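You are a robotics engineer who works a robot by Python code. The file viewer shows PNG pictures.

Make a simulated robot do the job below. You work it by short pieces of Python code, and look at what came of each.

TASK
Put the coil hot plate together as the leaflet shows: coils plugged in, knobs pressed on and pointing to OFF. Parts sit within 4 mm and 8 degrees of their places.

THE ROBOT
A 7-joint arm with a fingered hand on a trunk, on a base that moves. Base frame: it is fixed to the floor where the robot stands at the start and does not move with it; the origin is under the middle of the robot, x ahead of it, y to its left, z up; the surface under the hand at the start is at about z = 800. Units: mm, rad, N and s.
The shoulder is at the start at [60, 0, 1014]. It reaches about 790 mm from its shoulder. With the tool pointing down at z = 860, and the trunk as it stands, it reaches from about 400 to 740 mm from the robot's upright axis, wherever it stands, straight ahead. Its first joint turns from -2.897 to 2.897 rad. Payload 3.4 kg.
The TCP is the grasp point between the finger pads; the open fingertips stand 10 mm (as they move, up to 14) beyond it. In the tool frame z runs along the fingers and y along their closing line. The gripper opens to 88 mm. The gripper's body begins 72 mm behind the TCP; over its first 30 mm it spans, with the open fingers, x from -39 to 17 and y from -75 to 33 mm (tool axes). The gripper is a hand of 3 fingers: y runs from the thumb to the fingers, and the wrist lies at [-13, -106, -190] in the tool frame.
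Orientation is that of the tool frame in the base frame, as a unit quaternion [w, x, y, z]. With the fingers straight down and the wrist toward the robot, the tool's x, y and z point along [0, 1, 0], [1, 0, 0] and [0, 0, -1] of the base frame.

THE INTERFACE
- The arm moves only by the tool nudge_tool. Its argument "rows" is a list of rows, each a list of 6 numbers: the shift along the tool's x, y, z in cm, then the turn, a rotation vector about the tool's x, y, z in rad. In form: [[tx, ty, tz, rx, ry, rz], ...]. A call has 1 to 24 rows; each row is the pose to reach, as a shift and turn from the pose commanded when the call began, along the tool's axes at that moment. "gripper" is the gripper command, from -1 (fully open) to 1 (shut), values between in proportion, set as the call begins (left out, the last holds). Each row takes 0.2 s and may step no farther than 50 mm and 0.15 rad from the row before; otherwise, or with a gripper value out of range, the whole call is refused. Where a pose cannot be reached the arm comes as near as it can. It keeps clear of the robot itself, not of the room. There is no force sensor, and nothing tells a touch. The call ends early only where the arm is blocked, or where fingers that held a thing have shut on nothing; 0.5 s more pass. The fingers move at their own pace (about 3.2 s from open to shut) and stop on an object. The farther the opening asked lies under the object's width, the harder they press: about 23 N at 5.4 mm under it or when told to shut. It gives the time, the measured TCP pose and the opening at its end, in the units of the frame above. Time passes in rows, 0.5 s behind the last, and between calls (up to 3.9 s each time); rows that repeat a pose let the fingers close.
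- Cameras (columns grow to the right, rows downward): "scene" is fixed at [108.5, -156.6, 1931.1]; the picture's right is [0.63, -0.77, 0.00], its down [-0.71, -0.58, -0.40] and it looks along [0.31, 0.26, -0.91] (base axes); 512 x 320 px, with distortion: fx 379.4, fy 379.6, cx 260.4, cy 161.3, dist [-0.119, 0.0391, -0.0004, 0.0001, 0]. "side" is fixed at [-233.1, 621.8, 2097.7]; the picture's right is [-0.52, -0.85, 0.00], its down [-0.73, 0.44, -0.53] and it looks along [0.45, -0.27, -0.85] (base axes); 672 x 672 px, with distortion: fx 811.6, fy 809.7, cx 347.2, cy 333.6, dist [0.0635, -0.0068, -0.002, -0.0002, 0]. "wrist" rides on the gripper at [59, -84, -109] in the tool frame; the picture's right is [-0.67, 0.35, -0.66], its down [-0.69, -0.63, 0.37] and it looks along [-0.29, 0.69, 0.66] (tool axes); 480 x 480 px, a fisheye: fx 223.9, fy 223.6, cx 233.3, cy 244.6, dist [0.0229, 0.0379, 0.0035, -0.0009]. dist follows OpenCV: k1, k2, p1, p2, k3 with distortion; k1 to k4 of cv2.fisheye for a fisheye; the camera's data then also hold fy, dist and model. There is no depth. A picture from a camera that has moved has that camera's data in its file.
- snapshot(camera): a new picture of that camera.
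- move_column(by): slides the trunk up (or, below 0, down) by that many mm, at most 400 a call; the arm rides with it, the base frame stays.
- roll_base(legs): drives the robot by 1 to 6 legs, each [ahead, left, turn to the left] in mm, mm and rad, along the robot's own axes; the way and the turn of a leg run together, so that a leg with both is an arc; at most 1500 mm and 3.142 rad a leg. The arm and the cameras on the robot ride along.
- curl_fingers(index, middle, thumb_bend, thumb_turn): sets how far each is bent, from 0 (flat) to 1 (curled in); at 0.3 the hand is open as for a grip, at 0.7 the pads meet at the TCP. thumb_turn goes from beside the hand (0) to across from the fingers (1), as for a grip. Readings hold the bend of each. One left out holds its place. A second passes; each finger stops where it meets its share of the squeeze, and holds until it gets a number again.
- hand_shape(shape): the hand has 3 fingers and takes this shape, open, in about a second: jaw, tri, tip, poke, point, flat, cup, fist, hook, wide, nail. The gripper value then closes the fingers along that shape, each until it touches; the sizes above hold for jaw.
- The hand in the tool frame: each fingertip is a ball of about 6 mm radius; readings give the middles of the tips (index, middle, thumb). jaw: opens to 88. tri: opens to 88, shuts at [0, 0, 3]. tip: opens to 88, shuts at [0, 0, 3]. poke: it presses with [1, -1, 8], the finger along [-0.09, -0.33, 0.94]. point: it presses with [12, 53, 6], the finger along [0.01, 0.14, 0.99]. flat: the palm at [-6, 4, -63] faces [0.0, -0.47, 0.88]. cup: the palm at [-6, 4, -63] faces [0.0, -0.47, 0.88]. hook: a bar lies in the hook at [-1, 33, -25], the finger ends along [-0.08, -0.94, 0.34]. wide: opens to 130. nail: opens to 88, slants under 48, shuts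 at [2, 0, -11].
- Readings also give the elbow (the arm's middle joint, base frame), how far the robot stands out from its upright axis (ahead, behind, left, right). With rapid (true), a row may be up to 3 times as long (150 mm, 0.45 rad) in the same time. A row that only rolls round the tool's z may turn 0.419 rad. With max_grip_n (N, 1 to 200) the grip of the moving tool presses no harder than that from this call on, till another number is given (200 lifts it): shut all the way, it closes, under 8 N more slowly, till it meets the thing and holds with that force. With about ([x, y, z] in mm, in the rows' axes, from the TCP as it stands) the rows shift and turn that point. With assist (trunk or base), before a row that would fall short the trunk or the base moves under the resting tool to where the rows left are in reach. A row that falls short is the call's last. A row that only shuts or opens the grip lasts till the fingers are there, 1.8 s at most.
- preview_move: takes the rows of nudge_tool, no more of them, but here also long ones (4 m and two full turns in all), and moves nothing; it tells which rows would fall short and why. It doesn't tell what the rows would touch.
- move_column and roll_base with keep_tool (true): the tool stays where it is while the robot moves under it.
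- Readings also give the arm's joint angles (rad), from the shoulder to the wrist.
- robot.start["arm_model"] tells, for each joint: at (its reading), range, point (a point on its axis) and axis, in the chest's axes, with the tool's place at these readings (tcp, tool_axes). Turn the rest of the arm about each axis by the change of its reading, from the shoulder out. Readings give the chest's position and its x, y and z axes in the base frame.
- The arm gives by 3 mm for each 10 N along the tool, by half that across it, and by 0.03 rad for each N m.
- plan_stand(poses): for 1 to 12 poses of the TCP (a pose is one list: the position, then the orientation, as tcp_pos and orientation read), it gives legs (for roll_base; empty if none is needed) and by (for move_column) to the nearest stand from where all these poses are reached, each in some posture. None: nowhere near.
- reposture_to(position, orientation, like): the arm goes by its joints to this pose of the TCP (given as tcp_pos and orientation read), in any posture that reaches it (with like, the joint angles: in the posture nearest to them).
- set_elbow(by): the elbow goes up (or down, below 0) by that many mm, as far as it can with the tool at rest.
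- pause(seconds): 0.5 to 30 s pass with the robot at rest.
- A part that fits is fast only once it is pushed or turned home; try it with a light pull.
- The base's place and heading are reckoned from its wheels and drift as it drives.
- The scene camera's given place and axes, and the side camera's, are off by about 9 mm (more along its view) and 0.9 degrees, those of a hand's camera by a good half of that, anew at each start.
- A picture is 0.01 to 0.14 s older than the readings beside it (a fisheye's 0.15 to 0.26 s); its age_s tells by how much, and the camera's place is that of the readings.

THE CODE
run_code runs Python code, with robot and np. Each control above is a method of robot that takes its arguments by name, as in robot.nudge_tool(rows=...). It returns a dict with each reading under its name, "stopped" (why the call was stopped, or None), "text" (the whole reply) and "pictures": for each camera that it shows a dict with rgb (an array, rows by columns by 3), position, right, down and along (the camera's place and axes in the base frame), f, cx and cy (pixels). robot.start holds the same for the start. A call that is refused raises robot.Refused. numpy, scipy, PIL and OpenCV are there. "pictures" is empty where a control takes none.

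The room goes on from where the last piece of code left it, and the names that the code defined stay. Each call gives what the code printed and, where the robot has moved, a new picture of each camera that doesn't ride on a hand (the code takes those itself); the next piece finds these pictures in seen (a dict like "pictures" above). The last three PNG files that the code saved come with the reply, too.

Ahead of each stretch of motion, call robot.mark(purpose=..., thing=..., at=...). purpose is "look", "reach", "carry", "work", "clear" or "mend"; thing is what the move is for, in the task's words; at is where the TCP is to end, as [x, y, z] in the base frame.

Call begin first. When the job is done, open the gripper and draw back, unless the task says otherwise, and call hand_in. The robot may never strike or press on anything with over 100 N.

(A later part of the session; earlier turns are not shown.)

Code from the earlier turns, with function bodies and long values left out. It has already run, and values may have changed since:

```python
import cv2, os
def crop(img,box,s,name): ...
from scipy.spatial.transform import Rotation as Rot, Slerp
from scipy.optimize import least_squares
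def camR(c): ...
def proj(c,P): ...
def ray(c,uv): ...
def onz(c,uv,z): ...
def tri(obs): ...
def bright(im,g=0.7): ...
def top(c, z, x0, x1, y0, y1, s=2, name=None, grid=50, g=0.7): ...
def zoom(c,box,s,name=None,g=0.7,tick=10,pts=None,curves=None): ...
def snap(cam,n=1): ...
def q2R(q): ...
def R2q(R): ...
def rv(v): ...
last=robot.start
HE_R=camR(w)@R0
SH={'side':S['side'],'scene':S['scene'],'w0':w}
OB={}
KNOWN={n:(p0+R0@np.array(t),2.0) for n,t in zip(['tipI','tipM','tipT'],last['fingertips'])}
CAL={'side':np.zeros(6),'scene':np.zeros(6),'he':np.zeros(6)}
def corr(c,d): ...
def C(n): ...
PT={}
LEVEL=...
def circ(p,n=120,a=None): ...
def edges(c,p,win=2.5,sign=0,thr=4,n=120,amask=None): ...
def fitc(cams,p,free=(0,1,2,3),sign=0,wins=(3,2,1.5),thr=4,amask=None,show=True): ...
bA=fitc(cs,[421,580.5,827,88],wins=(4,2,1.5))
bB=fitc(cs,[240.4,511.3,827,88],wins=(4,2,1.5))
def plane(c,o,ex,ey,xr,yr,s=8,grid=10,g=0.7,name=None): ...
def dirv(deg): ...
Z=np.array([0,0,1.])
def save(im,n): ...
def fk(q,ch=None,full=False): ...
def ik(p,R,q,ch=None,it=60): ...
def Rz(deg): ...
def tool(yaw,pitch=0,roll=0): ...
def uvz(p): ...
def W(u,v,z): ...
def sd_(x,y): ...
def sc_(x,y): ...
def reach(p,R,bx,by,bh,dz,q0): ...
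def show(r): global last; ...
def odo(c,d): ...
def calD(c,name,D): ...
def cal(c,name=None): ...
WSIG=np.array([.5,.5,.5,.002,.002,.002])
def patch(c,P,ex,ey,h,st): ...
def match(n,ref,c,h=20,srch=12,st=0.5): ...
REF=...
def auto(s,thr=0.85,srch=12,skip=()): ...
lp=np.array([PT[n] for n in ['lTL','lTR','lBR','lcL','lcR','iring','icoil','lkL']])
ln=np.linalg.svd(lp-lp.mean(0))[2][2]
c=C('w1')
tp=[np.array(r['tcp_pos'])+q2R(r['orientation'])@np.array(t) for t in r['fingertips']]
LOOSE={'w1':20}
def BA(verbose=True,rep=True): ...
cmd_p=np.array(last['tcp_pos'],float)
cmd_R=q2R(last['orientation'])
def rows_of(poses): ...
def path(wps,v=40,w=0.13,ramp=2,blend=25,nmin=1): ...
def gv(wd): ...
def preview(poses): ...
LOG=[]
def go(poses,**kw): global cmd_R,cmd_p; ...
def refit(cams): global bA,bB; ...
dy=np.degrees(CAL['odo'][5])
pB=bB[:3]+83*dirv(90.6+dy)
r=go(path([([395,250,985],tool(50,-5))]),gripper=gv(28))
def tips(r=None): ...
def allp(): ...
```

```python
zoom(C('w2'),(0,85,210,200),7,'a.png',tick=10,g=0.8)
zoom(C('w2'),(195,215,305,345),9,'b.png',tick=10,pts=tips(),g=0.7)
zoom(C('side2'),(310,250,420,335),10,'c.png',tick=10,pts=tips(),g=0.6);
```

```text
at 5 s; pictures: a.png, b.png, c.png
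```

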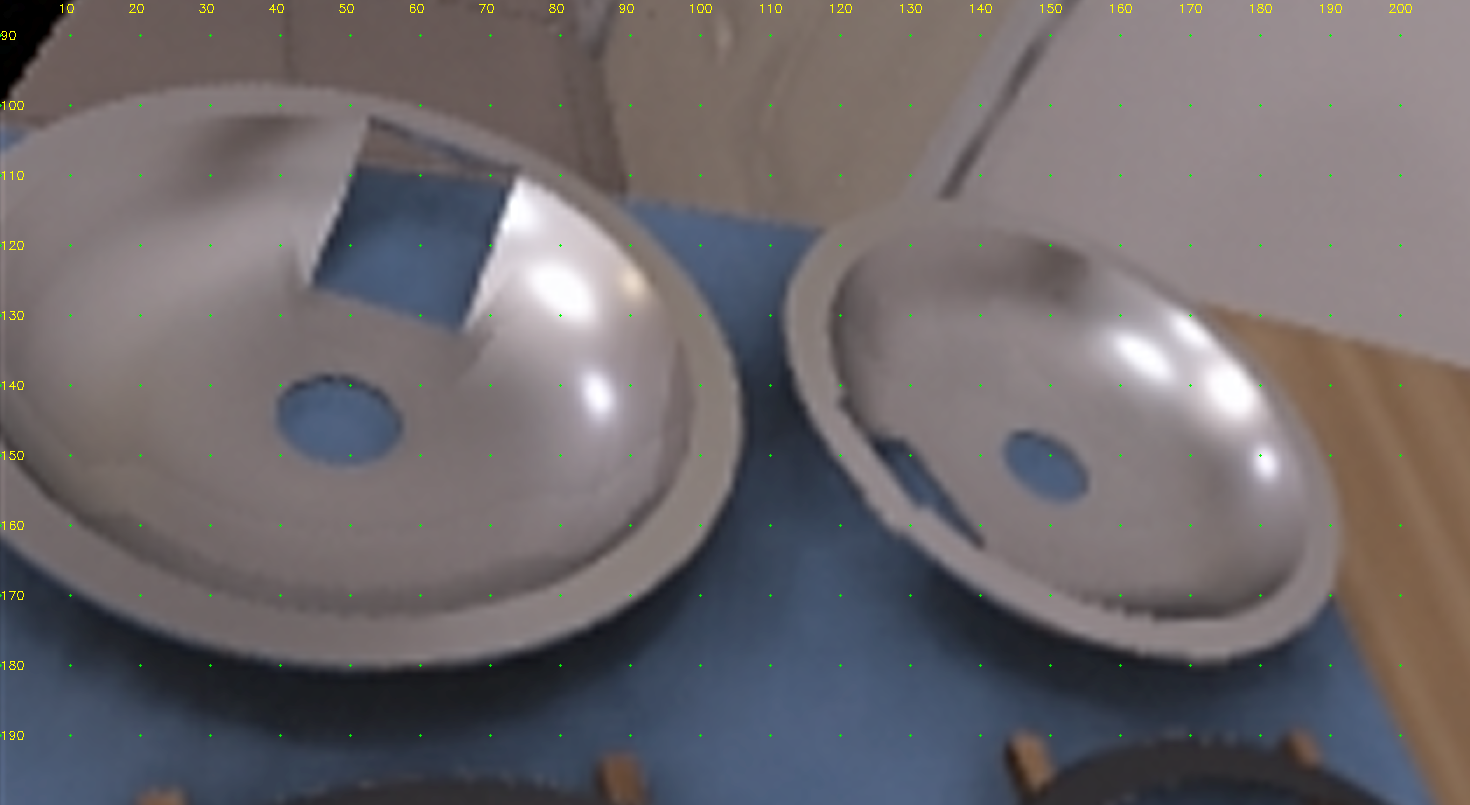

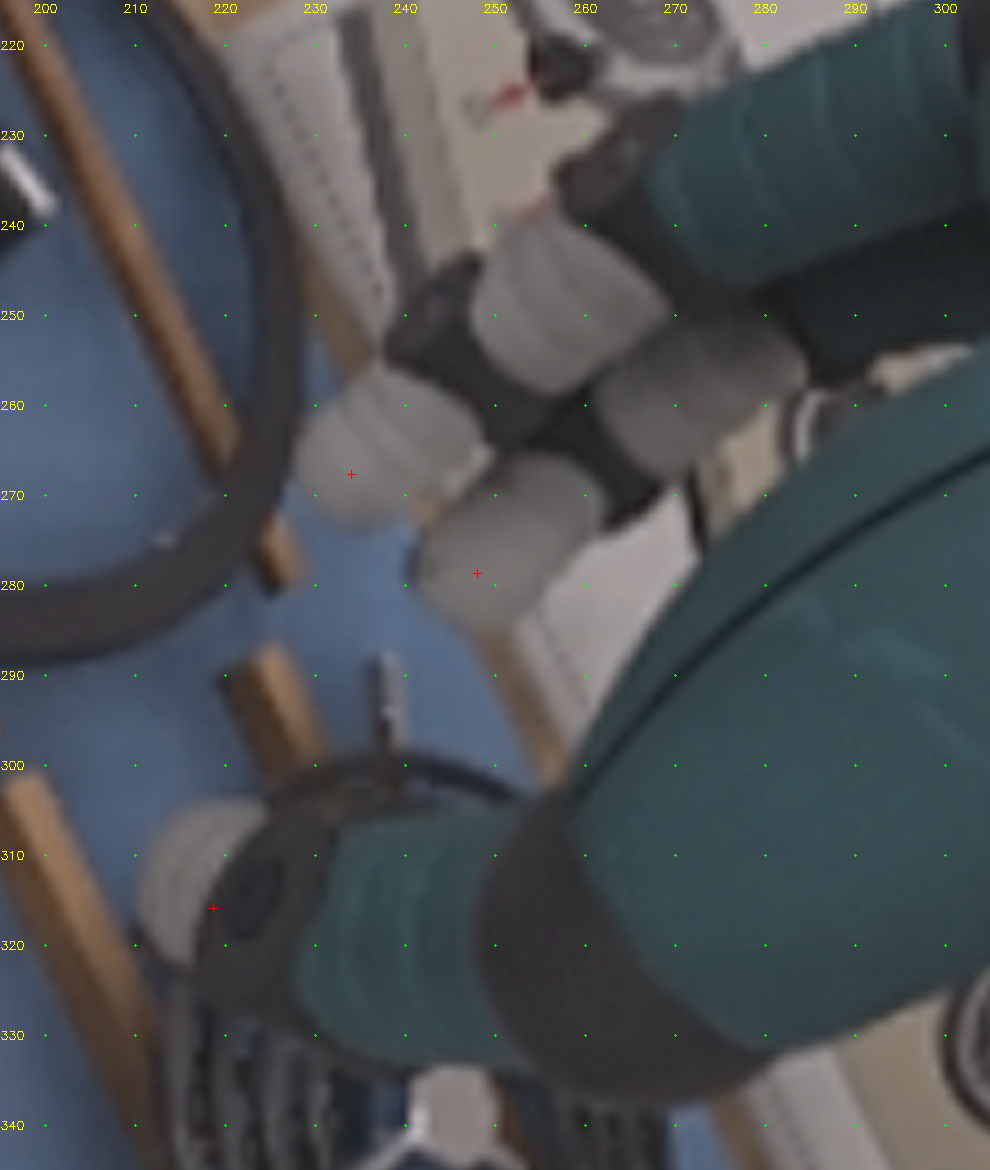

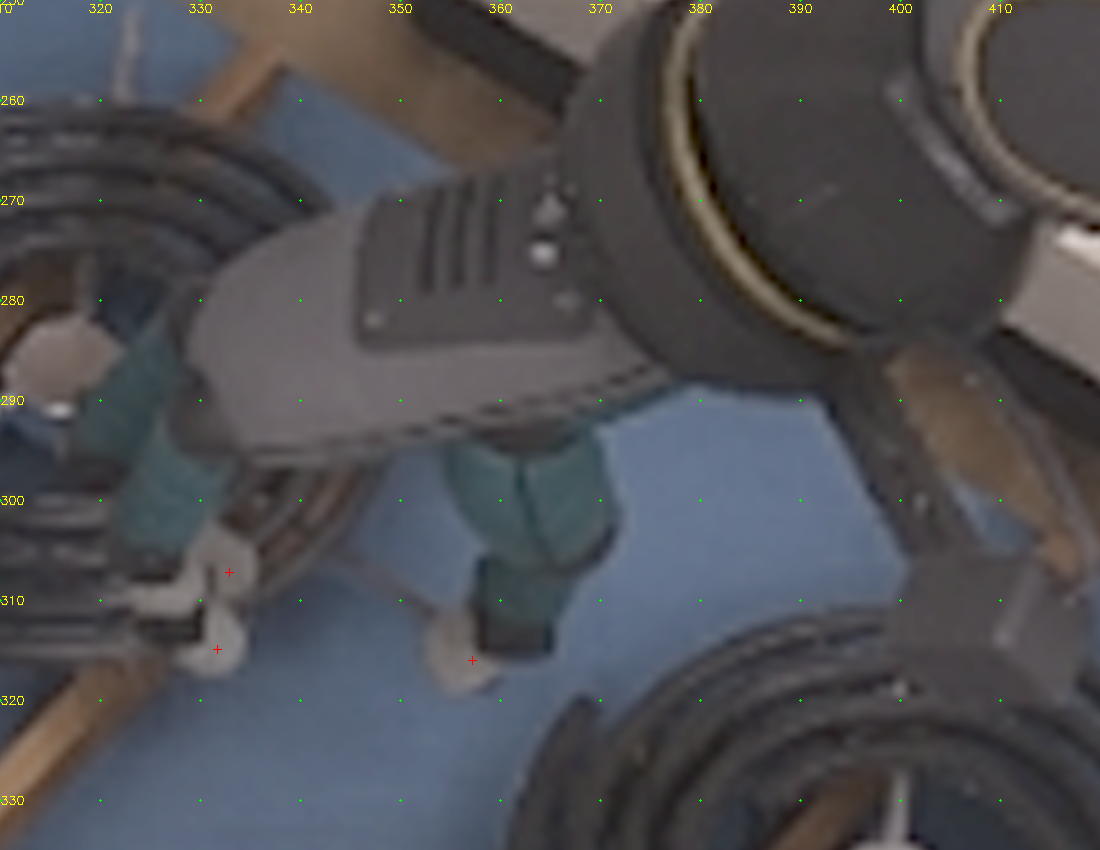

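```python
OB['w2'].update(holeB=(48.5,144.9),holeA=(149.4,151.6),BwL=(52.9,101.7),BwR=(74.1,109.3),BwR2=(66.1,132.3),tipI2=(234.5,267),tipM2=(248.3,278.5),tipT2=(218.5,315))
OB['side'].update(BwL=(219.6,537.2),BwR=(209,518),BwR2=(231,511.2));OB['scene'].update(BwL=(107.2,137.5),BwR=(115.2,129.8),BwR2=(124.5,139.2))
OB['side2']=dict(tipI2=(331.3,314.3),tipM2=(332.3,306.3),tipT2=(356.3,315.3))
for n,t in zip(['tipI2','tipM2','tipT2'],tips()): KNOWN[n]=(t,1.0)
BA(['holeB','shL','matFR','BwL','BwR'])
bB=fitc([C('side'),C('scene'),C('w2')],[*PT['holeB'][:2],PT['holeB'][2]+23.5,88.8])
m=(PT['BwL']+PT['BwR'])/2-bB[:3]; wB=np.degrees(np.arctan2(m[1],m[0])); print(m,wB)
pB=bB[:3]+83*dirv(wB)
r=go(path([(pB+45*Z,tool(wB,-12))]))
SH['w3']=snap('wrist',3);SH['side3']=snap('side',2);SH['scene3']=snap('scene',2)
zoom(C('w3'),(0,0,480,480),2.5,'a.png',tick=0,pts=allp()+tips(),curves=[circ(bB)]);
zoom(C('w3'),(140,230,340,480),5,'b.png',tick=10,pts=allp()+tips(),curves=[circ(bB)]);
zoom(C('side3'),(170,470,270,560),10,'c.png',tick=10,pts=tips());
```

```text
side 40 rms 0.21 {}
scene 36 rms 0.21 {}
w0 29 rms 0.18 {}
w1 22 rms 0.10 {}
side1 29 rms 0.13 {}
scene1 24 rms 0.11 {}
w2 15 rms 0.14 {}
side2 3 rms 0.38 {}
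side [-1.36 -0.24  6.44] [-0.05  0.13 -0.09] [3.57 3.01 5.49]
scene [ 1.62 -0.81  2.02] [ 0.72  0.09 -0.2 ] [2.68 3.14 3.56]
he [-1.67 -3.13 -6.57] [-0.08  0.32 -0.08] [0.78 0.86 1.43]
odo [ 1.38  1.25 -0.  ] [-0.    0.   -0.33] [1.53 2.13 1.  ]
w0 [ 0.08 -0.14  0.07] [-0.02  0.01  0.02] [0.48 0.49 0.48]
w1 [ 1.14  4.93 -0.38] [ 0.8  -0.23 -0.67] [1.44 1.77 1.13]
w2 [-0.13  0.05 -0.13] [ 0.    0.03 -0.03] [0.48 0.48 0.48]
matFR [324.34  20.06 807.17] [1.3  1.23 1.96]
holeB [242.46 510.3  811.32] [1.64 1.63 1.78]
shL [ 456.76 -158.57  873.08] [1.81 1.81 2.22]
BwL [223.27 586.45 835.56] [1.85 1.92 1.78]
BwR [260.36 586.77 835.03] [1.82 1.89 1.8 ]
[242.63 510.42 834.87  88.05] [] n [120, 120, 92] med 0.10
[-0.81 76.19  0.43] 90.61249340872735
{'stopped': None, 'time_s': 8.5, 'tcp_pos': [243.8, 593.0, 881.9], 'orientation': [0.001, -0.005, 0.995, 0.105], 'grip_width': 27.5, 'bend': [0.57, 0.57, 0.57, 1.0], 'fingertips': [[4.9, 19.9, 4.2], [-9.3, 20.3, 2.6], [0.2, -21.4, 2.1]], 'joint angles': [-0.764, 0.75, 0.255, 1.4, 0.426, 0.206, -0.726], 'robot x, y, heading': [74.1, -35.8, 0.36], 'chest position': [73.0, -34.5, 1013.1]}
rows 13 meas-cmd [ 2.06 -0.42  2.03] [ 0.05 -0.17 -0.05]
at 9 s; pictures: scene, side, a.png, b.png, c.png
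```

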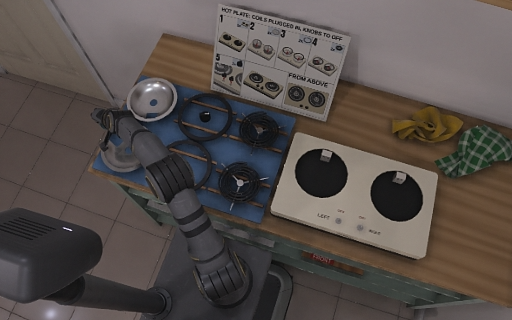

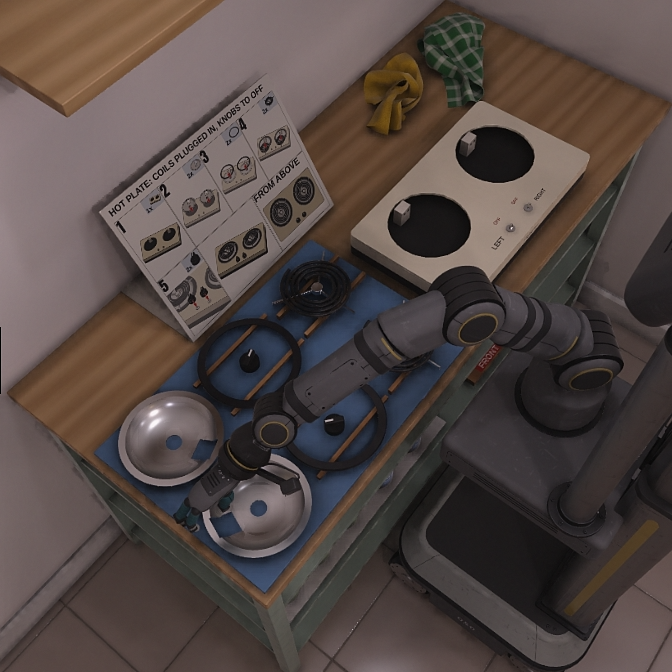

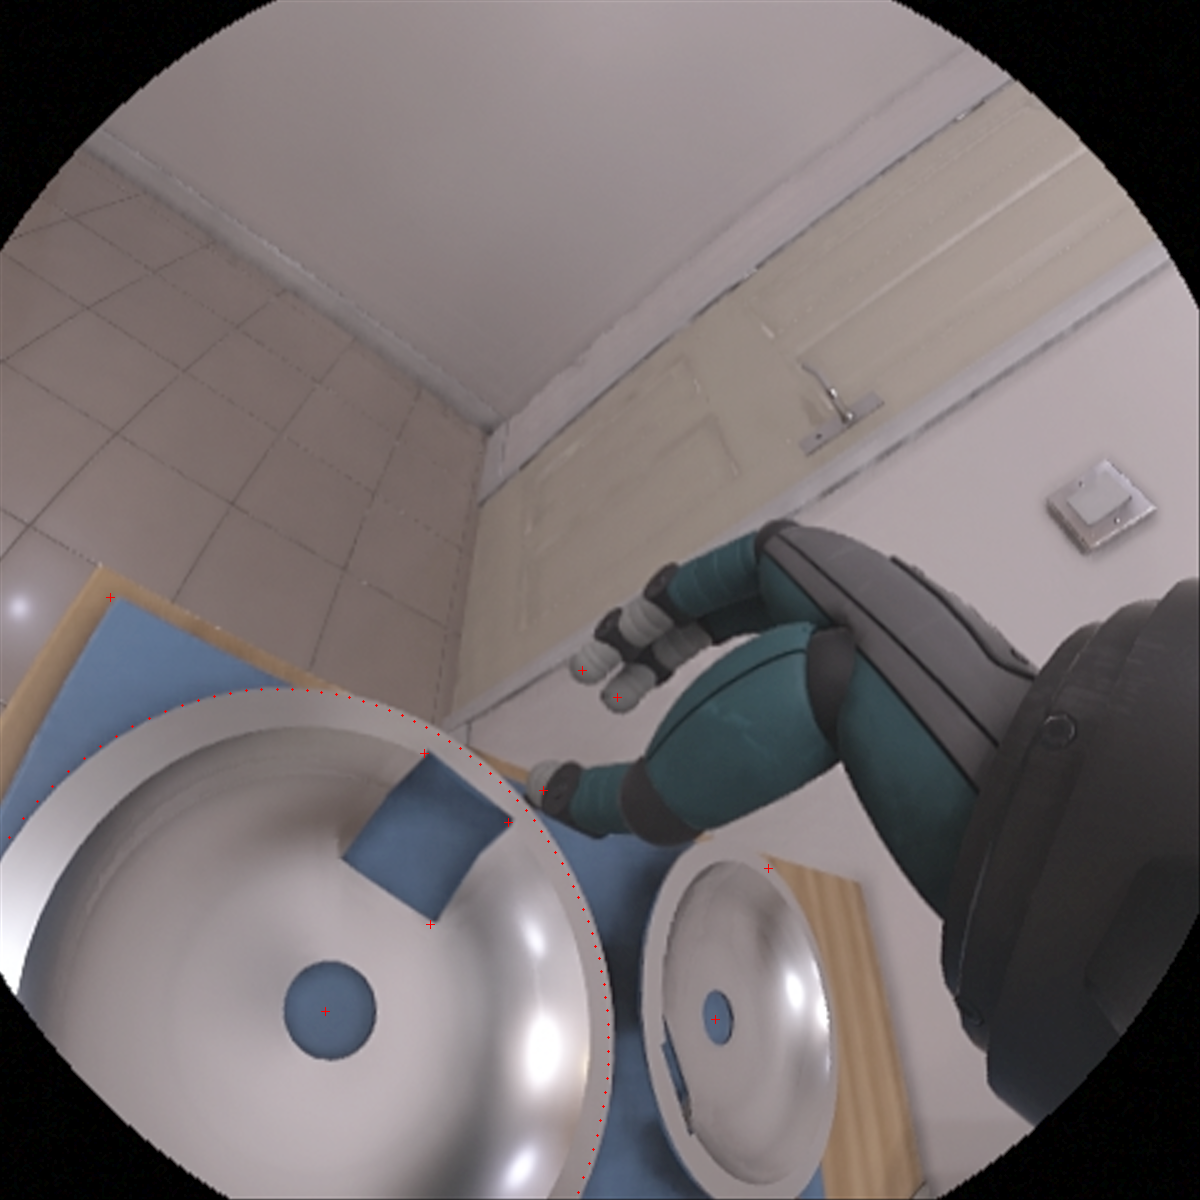

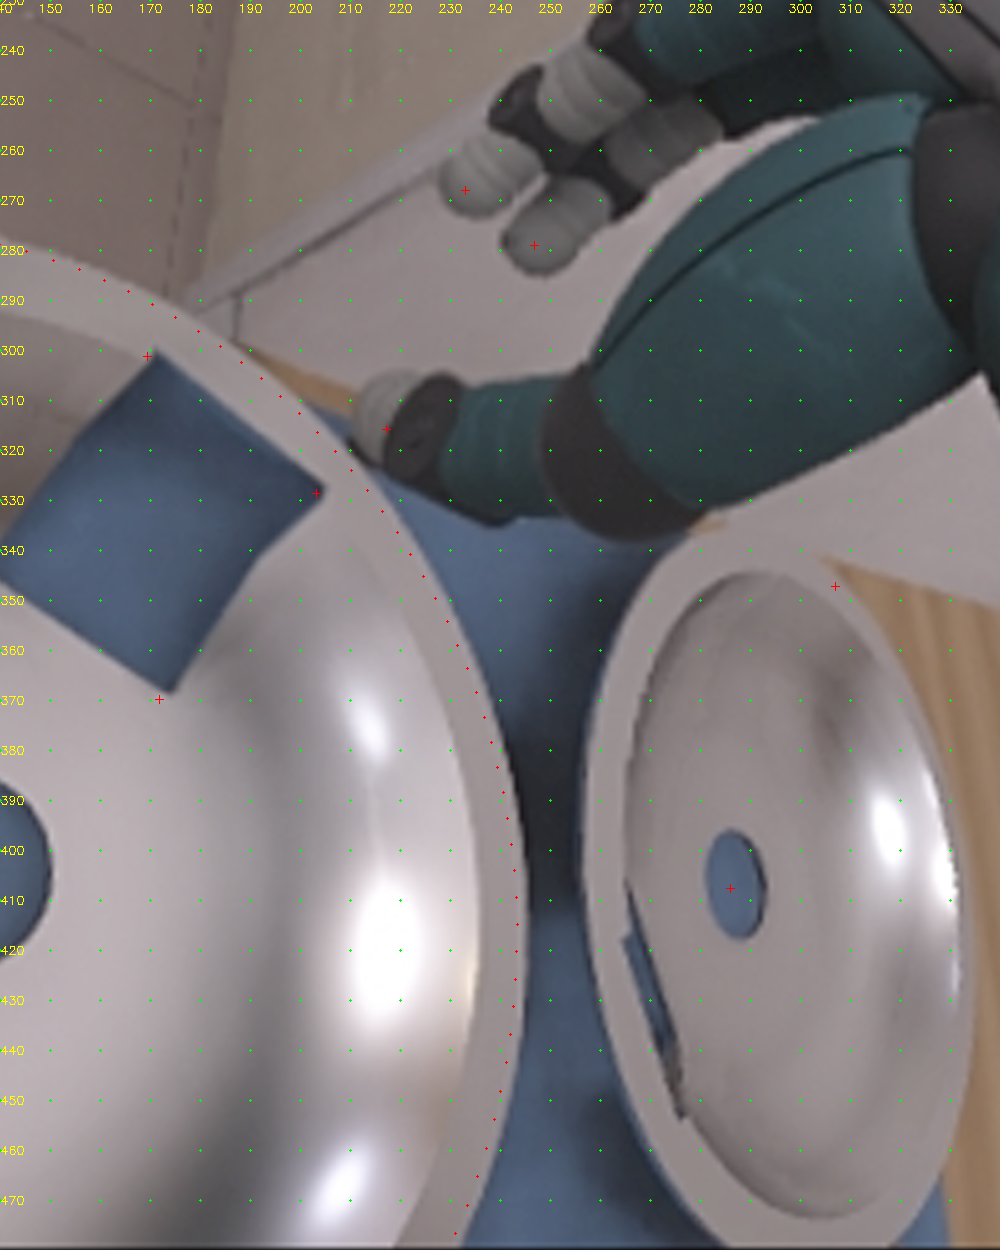

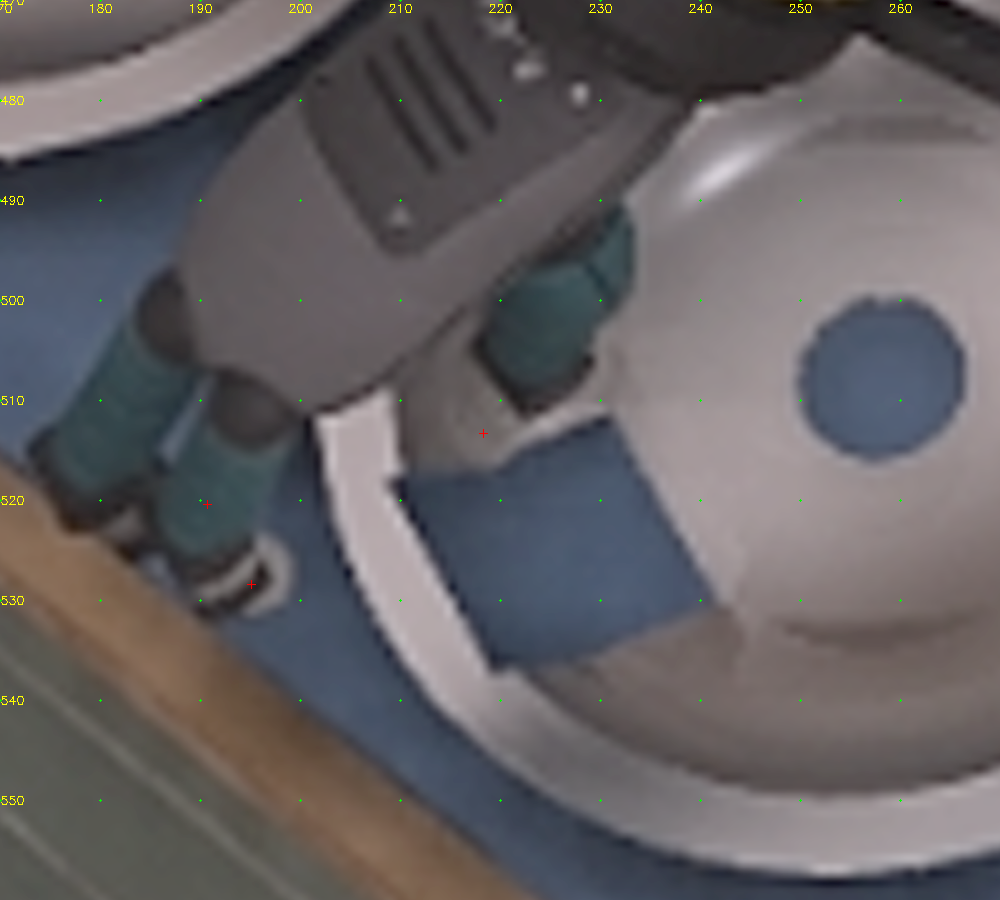

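```python
HE_p=np.array([59,-84.3,-109.])
def toolcam(c,d=None):
    c2=dict(c); c2['position']=HE_p; c2['right'],c2['down'],c2['along']=HE_R
    return corr(c2,CAL['he'] if d is None else d)
for s,(cp,cR,r) in zip(['w2','w3'],LOG):
    R=q2R(r['orientation']); print(R.T@(SH[s]['position']-r['tcp_pos']), np.degrees(Rot.from_matrix(camR(SH[s])@R@HE_R.T).as_rotvec()), SH[s]['position']-cR@HE_p-cp, np.degrees(Rot.from_matrix(camR(SH[s])@cR@HE_R.T).as_rotvec()))
def ballc(c,P,rad,n=24):
    d=P-c['position'];d/=np.linalg.norm(d);a=np.cross(d,[1,0,0]);a/=np.linalg.norm(a);b=np.cross(d,a);t=np.linspace(0,2*np.pi,n,endpoint=False)[:,None]
    return P+rad*(np.cos(t)*a+np.sin(t)*b)
def tipc(c,T): return [ballc(c,np.array(t,float),rr) for t,rr in zip(T,[5.5,5.5,6.3])]
c1=toolcam(SH['w1']);c3=toolcam(SH['w3'])
save(np.hstack([zoom(c1,(180,220,280,380),7,curves=tipc(c1,robot.start['fingertips'])),zoom(c3,(190,220,290,380),7,curves=tipc(c3,last['fingertips']))]),'a.png')
for s in ['w2','w3']:
    print(s)
    fitc([C(s)],[*bB[:3],88.0],free=(0,1,2),wins=(5,3,1.5));fitc([C(s)],[*bB[:3],76.3],free=(0,1,2),wins=(5,3,1.5),thr=2);h=fitc([C(s)],[*PT['holeB'],13.9],free=(0,1,2));print(proj(C(s),h[:3]))
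    h=fitc([C(s)],[*PT['holeA'],13.9],free=(0,1,2));print(proj(C(s),h[:3]))
```

```text
[  59.15  -83.49 -109.71] [-0.09  0.13 -0.  ] [1.78 0.88 0.36] [0.11 0.12 0.17]
[  58.64  -82.41 -109.9 ] [0.01 0.19 0.18] [2.03 1.23 3.04] [0.05 0.03 0.29]
w2
[242.58 509.39 835.69  88.  ] [] n [91] med 0.11
[242.63 509.94 835.53  76.3 ] [] n [87] med 0.10
[243.25 506.06 815.64  13.9 ] [] n [120] med 0.10
[ 48.5  144.79]
[421.73 577.03 812.1   13.9 ] [] n [120] med 0.10
[149.48 151.45]
w3
[243.67 511.54 836.05  88.  ] [] n [69] med 0.10
[243.53 511.7  836.07  76.3 ] [] n [71] med 0.11
[243.53 511.5  812.04  13.9 ] [] n [120] med 0.10
[132.58 403.83]
[422.38 578.61 812.92  13.9 ] [] n [120] med 0.10
[287.39 406.76]
at 9 s; pictures: a.png
```

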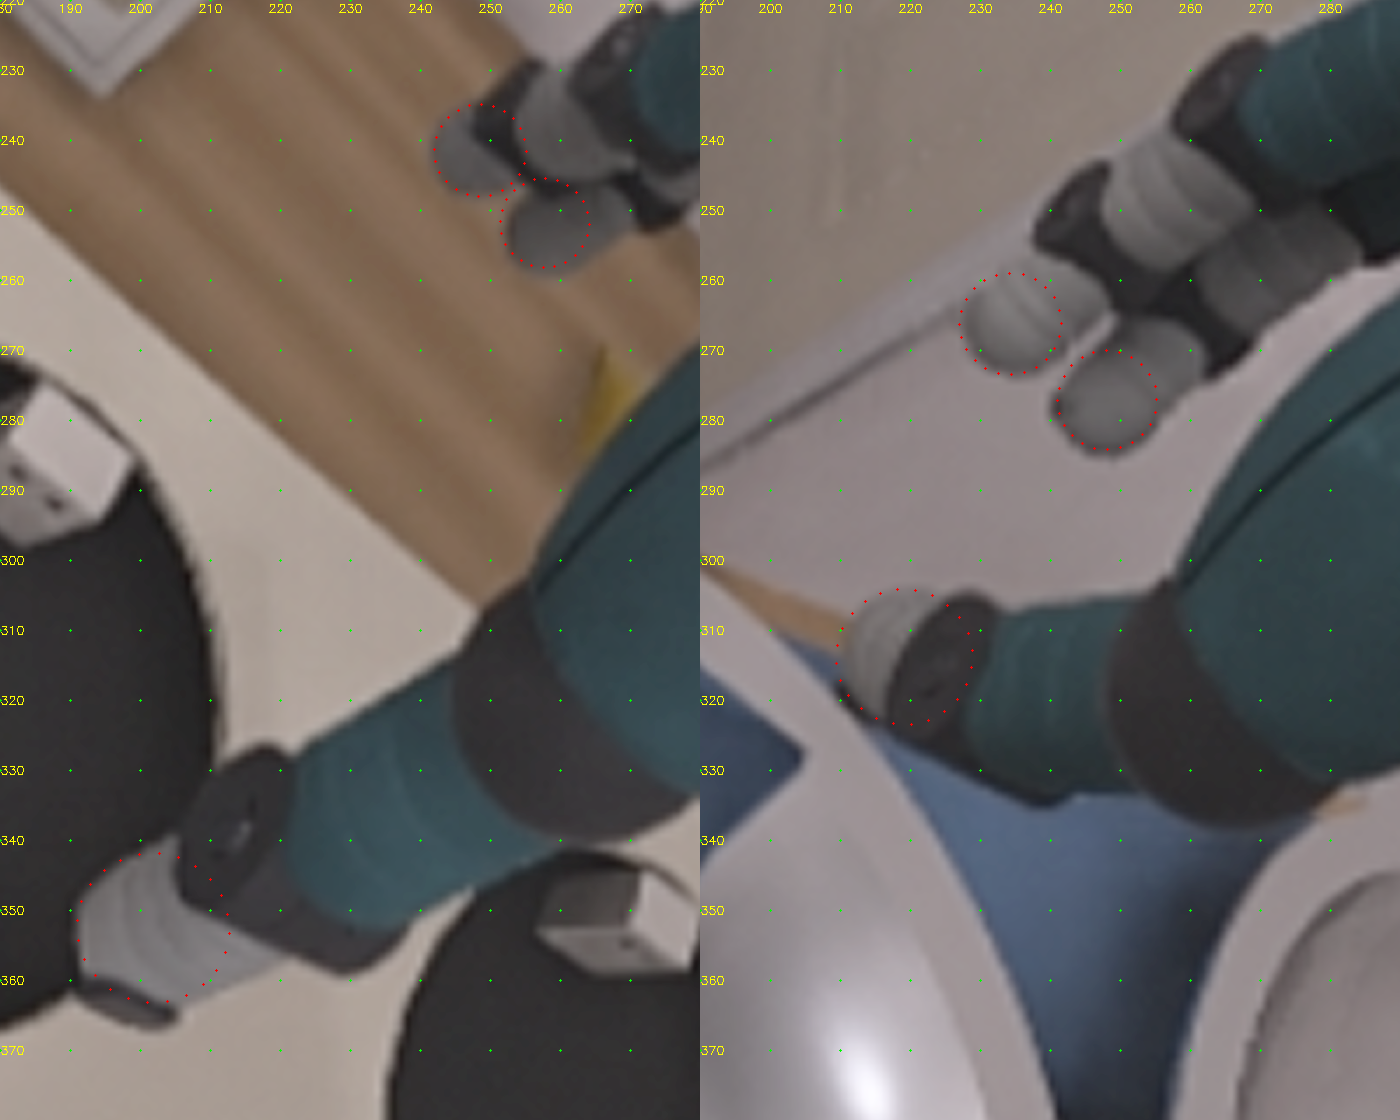

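```python
TIPO=[(t,o) for t,o in zip(list(robot.start['fingertips'])+list(last['fingertips']),[(248.2,241.8),(258.2,252.6),(201.5,353.3),(234.4,266.7),(247.8,278),(219.2,314.3)])]
for n in ['tipI2','tipM2','tipT2']: OB['w2'].pop(n)
OB['w3']=dict(holeB=(132.58,403.83),holeA=(287.39,406.76),BwL=(171.3,299.7),BwR=(205.3,327.6),BwR2=(174.2,369),matFL=(45.4,238.4))
OB['w2'].update(holeB=(48.5,144.79),holeA=(149.48,151.45))
WSIG=np.array([.8,.8,.8,.002,.002,.002])
def BA(verbose=True,rep=True):
    cnt={}
    for s in OB:
        for n in OB[s]: cnt[n]=cnt.get(n,0)+1
    names=[n for n in cnt if cnt[n]>1 or n in KNOWN]; ix={n:i for i,n in enumerate(names)}
    ws=[s for s in OB if s[0]=='w']; keys=['side','scene','he','odo']+ws
    P0=[PT[n] if n in PT else KNOWN[n][0] if n in KNOWN else tri([(C(s),OB[s][n]) for s in OB if n in OB[s]])[0] for n in names]
    x0=np.concatenate([CAL.get(k,np.zeros(6)) for k in keys]+P0); nk=6*len(keys)
    pre={s:([n for n in OB[s] if n in ix]) for s in OB}; pre={s:(ns,[ix[n] for n in ns],np.array([OB[s][n] for n in ns]),np.array([[0.7 if n.startswith('tip') else 0.35] for n in ns])) for s,ns in pre.items() if ns}
    TP=np.array([t for t,o in TIPO],float);TO=np.array([o for t,o in TIPO])
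    def f(x,rep=False):
        D={k:x[6*i:6*i+6] for i,k in enumerate(keys)}; P=x[nk:].reshape(-1,3); r=[]
        for s,(ns,ii,o,sg) in pre.items():
            e=proj(calD(SH[s],s,D),P[ii])-o; r.append((e/sg).ravel())
            if rep: print(s,len(ns),'rms %.2f'%np.sqrt((e**2).mean()),{n:np.round(v,1).tolist() for n,v in zip(ns,e) if np.abs(v).max()>0.9},end='; ')
        e=proj(toolcam(SH['w0'],D['he']),TP)-TO; r.append(e.ravel()/0.4)
        if rep: print('tips',e.ravel())
        for k in ['side','scene']: r.append(D[k]/np.array([5,5,9,.009,.009,.009]))
        r.append(D['he']/np.array([3,3,5,.005,.005,.005])); r.append(D['odo']/np.array([10,10,1,1,1,.03]))
        for k in ws: r.append(D[k]/WSIG/LOOSE.get(k,1))
        for n in KNOWN:
            if n in ix:
                k=KNOWN[n][0]
                if n in('tipI','tipM','tipT'): k=rv([0,0,D['odo'][5]])@k+[D['odo'][0],D['odo'][1],0]
                r.append((P[ix[n]]-k)/KNOWN[n][1])
        for L in LEVEL:
            z=P[[ix[n] for n in L if n in ix],2]; r.append((z-z.mean())/0.3)
        return np.concatenate(r)
    sol=least_squares(f,x0,loss='soft_l1',f_scale=2,x_scale='jac',max_nfev=40)
    cov=np.linalg.inv(sol.jac.T@sol.jac); sd=np.sqrt(np.diag(cov))
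    for i,k in enumerate(keys): CAL[k]=sol.x[6*i:6*i+6]
    for n in names: PT[n]=sol.x[nk+3*ix[n]:nk+3*ix[n]+3]
    f(sol.x,rep)
    for i,k in enumerate(keys): print(k,CAL[k][:3],np.degrees(CAL[k][3:]),sd[6*i:6*i+3])
    for n in names:
        if verbose is True or (verbose and n in verbose): print(n,PT[n],sd[nk+3*ix[n]:nk+3*ix[n]+3])
BA(['holeB','holeA','shL','matFR','BwL','BwR','tLEFT'])
cams=[C(s) for s in ['side','scene','w2','w3']]
bB=fitc(cams,bB);bBi=fitc(cams,[*bB[:3],76.3],thr=2); bA=fitc(cams,[*PT['holeA'][:2],bB[2],88])
# take the commanded pose over into the world frame
def pose_of(c):
    t=toolcam(c); R=camR(c).T@camR(t); return c['position']-R@t['position'],R
def wcam(c=None,n=3):
    c=snap('wrist',n) if c is None else c
    t=toolcam(c); c2=dict(c); c2['position']=cmd_p+cmd_R@t['position']; c2['right'],c2['down'],c2['along']=camR(t)@cmd_R.T; c2['raw']=c; c2['cmd']=(cmd_p.copy(),cmd_R.copy()); return c2
p_,R_=pose_of(C('w3')); print(p_-cmd_p,np.degrees(Rot.from_matrix(R_@cmd_R.T).as_rotvec()))
cmd_p,cmd_R=p_,R_
c=wcam(SH['w3']); fitc([c],bB,free=(0,1,2));fitc([c],bBi,free=(0,1,2),thr=2)
```

```text
side 40 rms 0.21 {}; scene 36 rms 0.21 {}; w0 29 rms 0.18 {}; w1 22 rms 0.10 {}; side1 29 rms 0.12 {}; scene1 24 rms 0.11 {}; w2 12 rms 0.12 {}; side2 3 rms 0.27 {}; w3 6 rms 0.08 {}; tips [ 0.23  0.2  -0.56 -0.24  0.34 -0.09 -0.19  0.15  0.24 -0.27 -0.1   0.2 ]
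side [-1.03 -1.92  6.54] [-0.01  0.16 -0.14] [3.4  2.97 3.52]
scene [ 2.06 -1.01  2.21] [ 0.69  0.11 -0.25] [2.57 3.11 2.48]
he [-1.61 -3.64 -6.6 ] [-0.08  0.32 -0.13] [0.36 0.44 0.57]
odo [0.53 1.58 0.  ] [-0.    0.   -0.32] [1.3  1.78 1.  ]
w0 [ 0.17 -0.24  0.05] [-0.01  0.04  0.01] [0.69 0.71 0.71]
w1 [ 0.84  5.03 -0.96] [ 0.78 -0.21 -0.68] [1.31 1.65 1.03]
w2 [-0.31 -0.31 -0.51] [-0.03  0.   -0.05] [0.61 0.66 0.59]
w3 [-0.75  0.28 -0.09] [ 0.04  0.01 -0.03] [0.76 0.68 0.71]
matFR [323.9   20.99 807.87] [1.06 1.08 1.31]
holeA [421.45 578.13 812.66] [1.11 1.09 1.27]
holeB [242.29 511.06 812.68] [0.77 0.89 1.28]
shL [ 456.19 -157.66  873.49] [1.5  1.56 1.75]
BwL [222.92 587.21 836.82] [0.85 1.15 1.31]
BwR [260.21 587.4  836.4 ] [0.89 1.12 1.28]
tLEFT [ 440.94 -117.67  873.44] [1.4  1.42 1.68]
[242.59 511.1  835.95  87.93] [] n [120, 119, 93, 69] med 0.11
[242.56 511.19 836.04  76.23] [] n [118, 106, 86, 71] med 0.11
[421.7  578.23 836.1   87.89] [] n [120, 120, 90, 82] med 0.10
[1.86 0.67 2.32] [-0.16 -0.21  0.09]
[242.82 511.31 835.73  87.93] [] n [69] med 0.10
[242.7  511.48 835.79  76.23] [] n [72] med 0.12
at 9 s; pictures: none, as the robot has not moved
```

```python
wB=90.6; bBc=np.array([242.75,511.4,835.75])
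Rg=tool(wB,-10); pg=bBc+81.9*dirv(wB)+2.0*Rg[:,0]+0.0*Z
robot.mark(purpose='reach',thing='drip bowl',at=pg.round().tolist())
r=go(path([(pg,Rg)],v=20))
c=wcam(); b=fitc([c],bB,free=(0,1,2));bi=fitc([c],bBi,free=(0,1,2),thr=2)
def ctips(): return [cmd_p+cmd_R@np.array(t) for t in last['fingertips']]
print([np.round([(t-b[:3])@dirv(wB),(t-b[:3])@dirv(wB+90),t[2]-b[2]],1) for t in ctips()])
zoom(c,(100,200,340,440),4,'a.png',tick=0,curves=[circ(b)]);
```

```text
{'stopped': None, 'time_s': 9.9, 'tcp_pos': [237.2, 590.8, 833.3], 'orientation': [-0.001, -0.006, 0.996, 0.088], 'grip_width': 27.5, 'bend': [0.57, 0.57, 0.57, 1.0], 'fingertips': [[4.9, 19.9, 4.2], [-9.3, 20.3, 2.6], [0.2, -21.4, 2.1]], 'joint angles': [-0.766, 0.85, 0.274, 1.393, 0.414, 0.143, -0.744], 'robot x, y, heading': [74.1, -35.8, 0.36], 'chest position': [73.0, -34.4, 1013.1]}
rows 5 meas-cmd [-2.69 -2.47 -2.45] [0.1  0.05 0.09]
[244.1  513.65 835.14  87.93] [] n [60] med 0.11
[243.98 513.98 835.22  76.23] [] n [65] med 0.11
[array([100. ,   8.3,  -0.1]), array([100.1,  -5.9,   1.6]), array([59. ,  3.6, -5.2])]
at 10 s; pictures: scene, side, a.png
```

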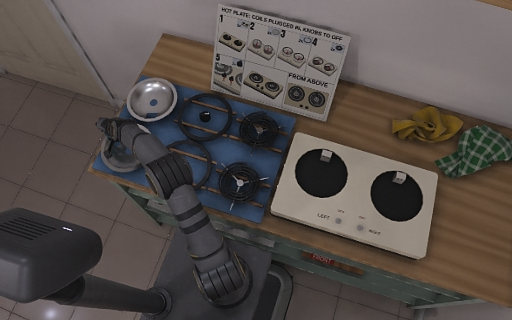

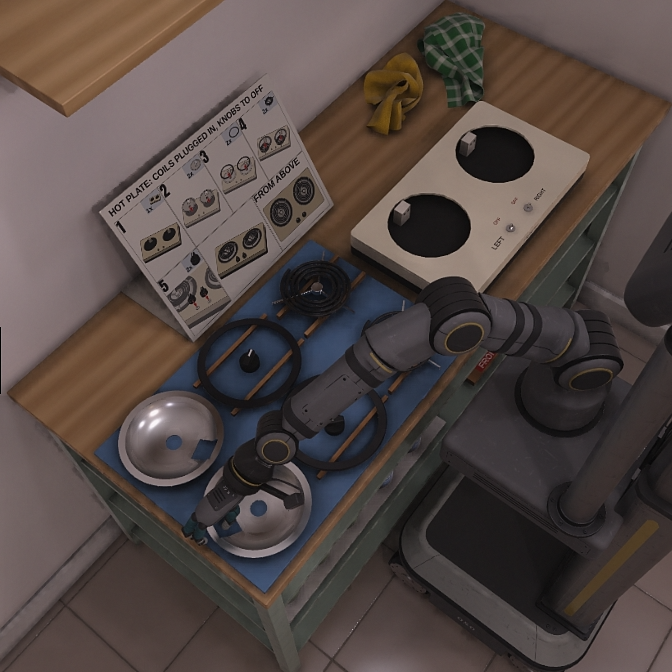

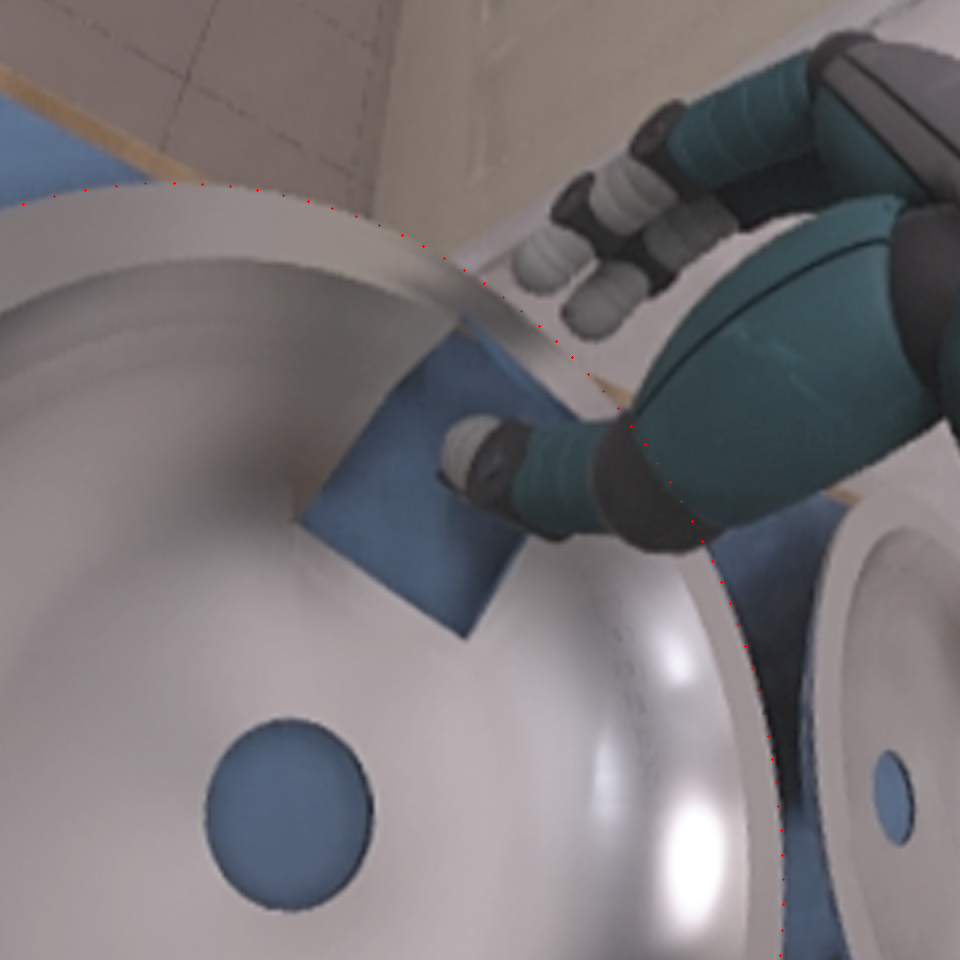

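```python
p=cmd_p+2.0*dirv(wB)-1.0*dirv(wB+90)-0.3*Z
r=go([(p,Rg)]*5,gripper=1)
def fitbowl(c,b0,wins=(8,4,2,1.5)):
    b0=np.array(list(b0)+[0,0])[:6]; b0[3]=87.93
    b=fitc([c],b0,free=(0,1,2,4,5),wins=wins,thr=3); b1=b.copy();b1[3]=76.23
    bi=fitc([c],b1,free=(0,1,2,4,5),thr=2); return b,bi
c0=wcam(n=1); b,bi=fitbowl(c0,b)
if r['grip_width']>6:
    robot.mark(purpose='carry',thing='drip bowl',at=[710,-222,890])
    r=go(path([(cmd_p+22*Z,Rg)],v=12))
c=wcam(); b,bi=fitbowl(c,b+[0,0,20,0,0,0])
save(np.hstack([zoom(c0,(0,180,340,480),2.3,tick=0),zoom(c,(0,180,340,480),2.3,tick=0,curves=[circ(b)])]),'a.png')
```

```text
{'stopped': None, 'time_s': 11.4, 'tcp_pos': [238.0, 592.2, 834.9], 'orientation': [-0.001, -0.005, 0.996, 0.088], 'grip_width': 2.4, 'bend': [0.71, 0.72, 0.67, 1.0], 'fingertips': [[6.3, 1.1, 3.2], [-9.0, 2.0, 0.8], [0.4, -3.8, 0.5]], 'joint angles': [-0.766, 0.855, 0.271, 1.382, 0.414, 0.15, -0.742], 'robot x, y, heading': [74.1, -35.8, 0.36], 'chest position': [73.0, -34.4, 1013.1]}
rows 5 meas-cmd [-2.87 -3.08 -0.55] [ 0.1   0.06 -0.02]
[244.39 508.57 836.87  87.93] [0.02 0.13] n [58] med 0.11
[244.3  508.36 837.21  76.23] [-0.17  0.16] n [61] med 0.09
[246.07 500.66 859.86  87.93] [-2.24  2.26] n [14] med 0.11
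[246.82 499.57 861.1   76.23] [-3.01  1.73] n [25] med 0.30
at 11 s; pictures: scene, side, a.png
```

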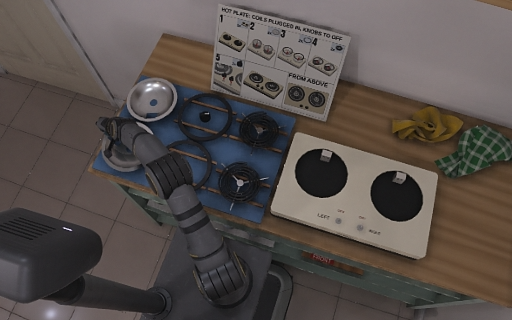

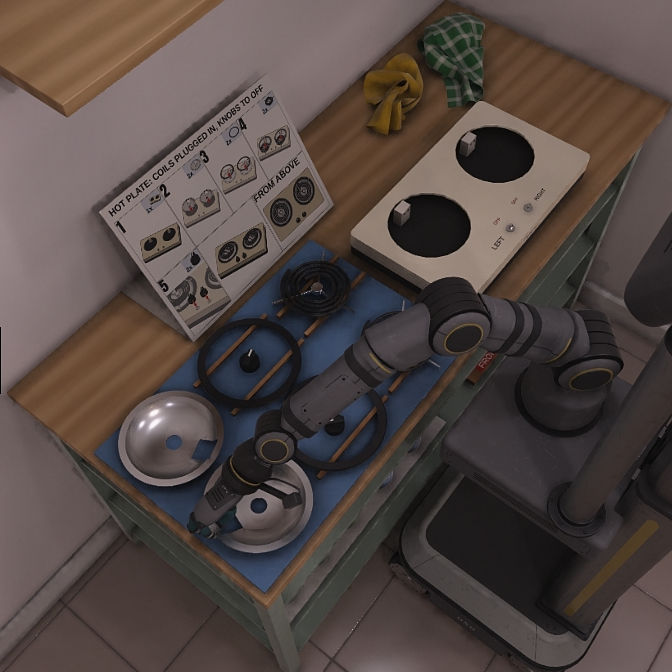

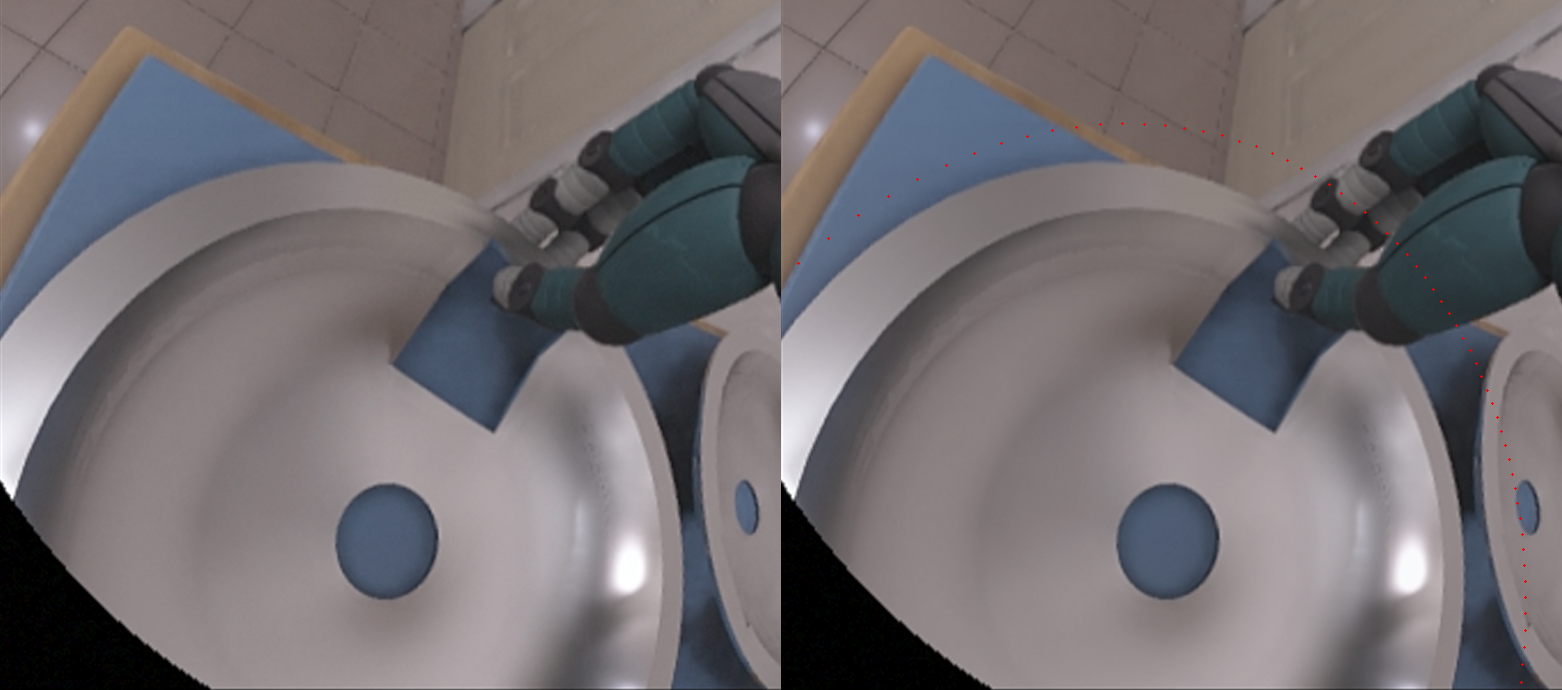

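```python
b,bi=fitbowl(c,[244.39,508.57,836.87,88])
ct=toolcam(c['raw'])
save(np.hstack([zoom(ct,(190,240,280,340),8,tick=0,g=0.6),zoom(ct,(190,240,280,340),8,g=0.6,curves=tipc(ct,last['fingertips']))]),'a.png')
sd=cal(snap('side',2));zoom(sd,(170,480,260,560),12,'b.png',tick=0,pts=tips())
sc=cal(snap('scene',2));zoom(sc,(80,105,160,175),12,'c.png',tick=0,pts=tips())
print([np.round([(t-b[:3])@dirv(wB),(t-b[:3])@dirv(wB+90),t[2]-b[2]],1) for t in ctips()]); print(last['text'])
```

```text
[244.34 508.64 836.8   87.93] [0.08 0.13] n [58] med 0.10
[244.29 508.41 837.18  76.23] [-0.14  0.1 ] n [61] med 0.10
[array([88.3,  8.9, -4.3]), array([88.8, -6.4, -1.8]), array([83. ,  3. , -2.5])]
time_s: 11.4
tcp_pos: [238.0, 592.2, 834.9]
orientation: [-0.001, -0.005, 0.996, 0.088]
grip_width: 2.4
shape: jaw
bend: [0.71, 0.72, 0.67, 1.0]
fingertips: [[6.3, 1.1, 3.2], [-9.0, 2.0, 0.8], [0.4, -3.8, 0.5]]
joint angles: [-0.766, 0.855, 0.271, 1.382, 0.414, 0.15, -0.742]
elbow: [214.1, 185.3, 1157.5]
joints allow a turn about the tool's z of: [1.571, -1.047]
trunk travel left (down, up): [-487.0, 103.0]
robot x, y, heading: [74.1, -35.8, 0.36]
stands out: [408.0, 258.0, 561.0, 264.0]
chest position: [73.0, -34.4, 1013.1]
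chest axes: [[0.9362, 0.3516, 0.0003], [-0.3516, 0.9362, -0.0014], [-0.0008, 0.0012, 1.0]]
at 11 s; pictures: a.png, b.png, c.png
```

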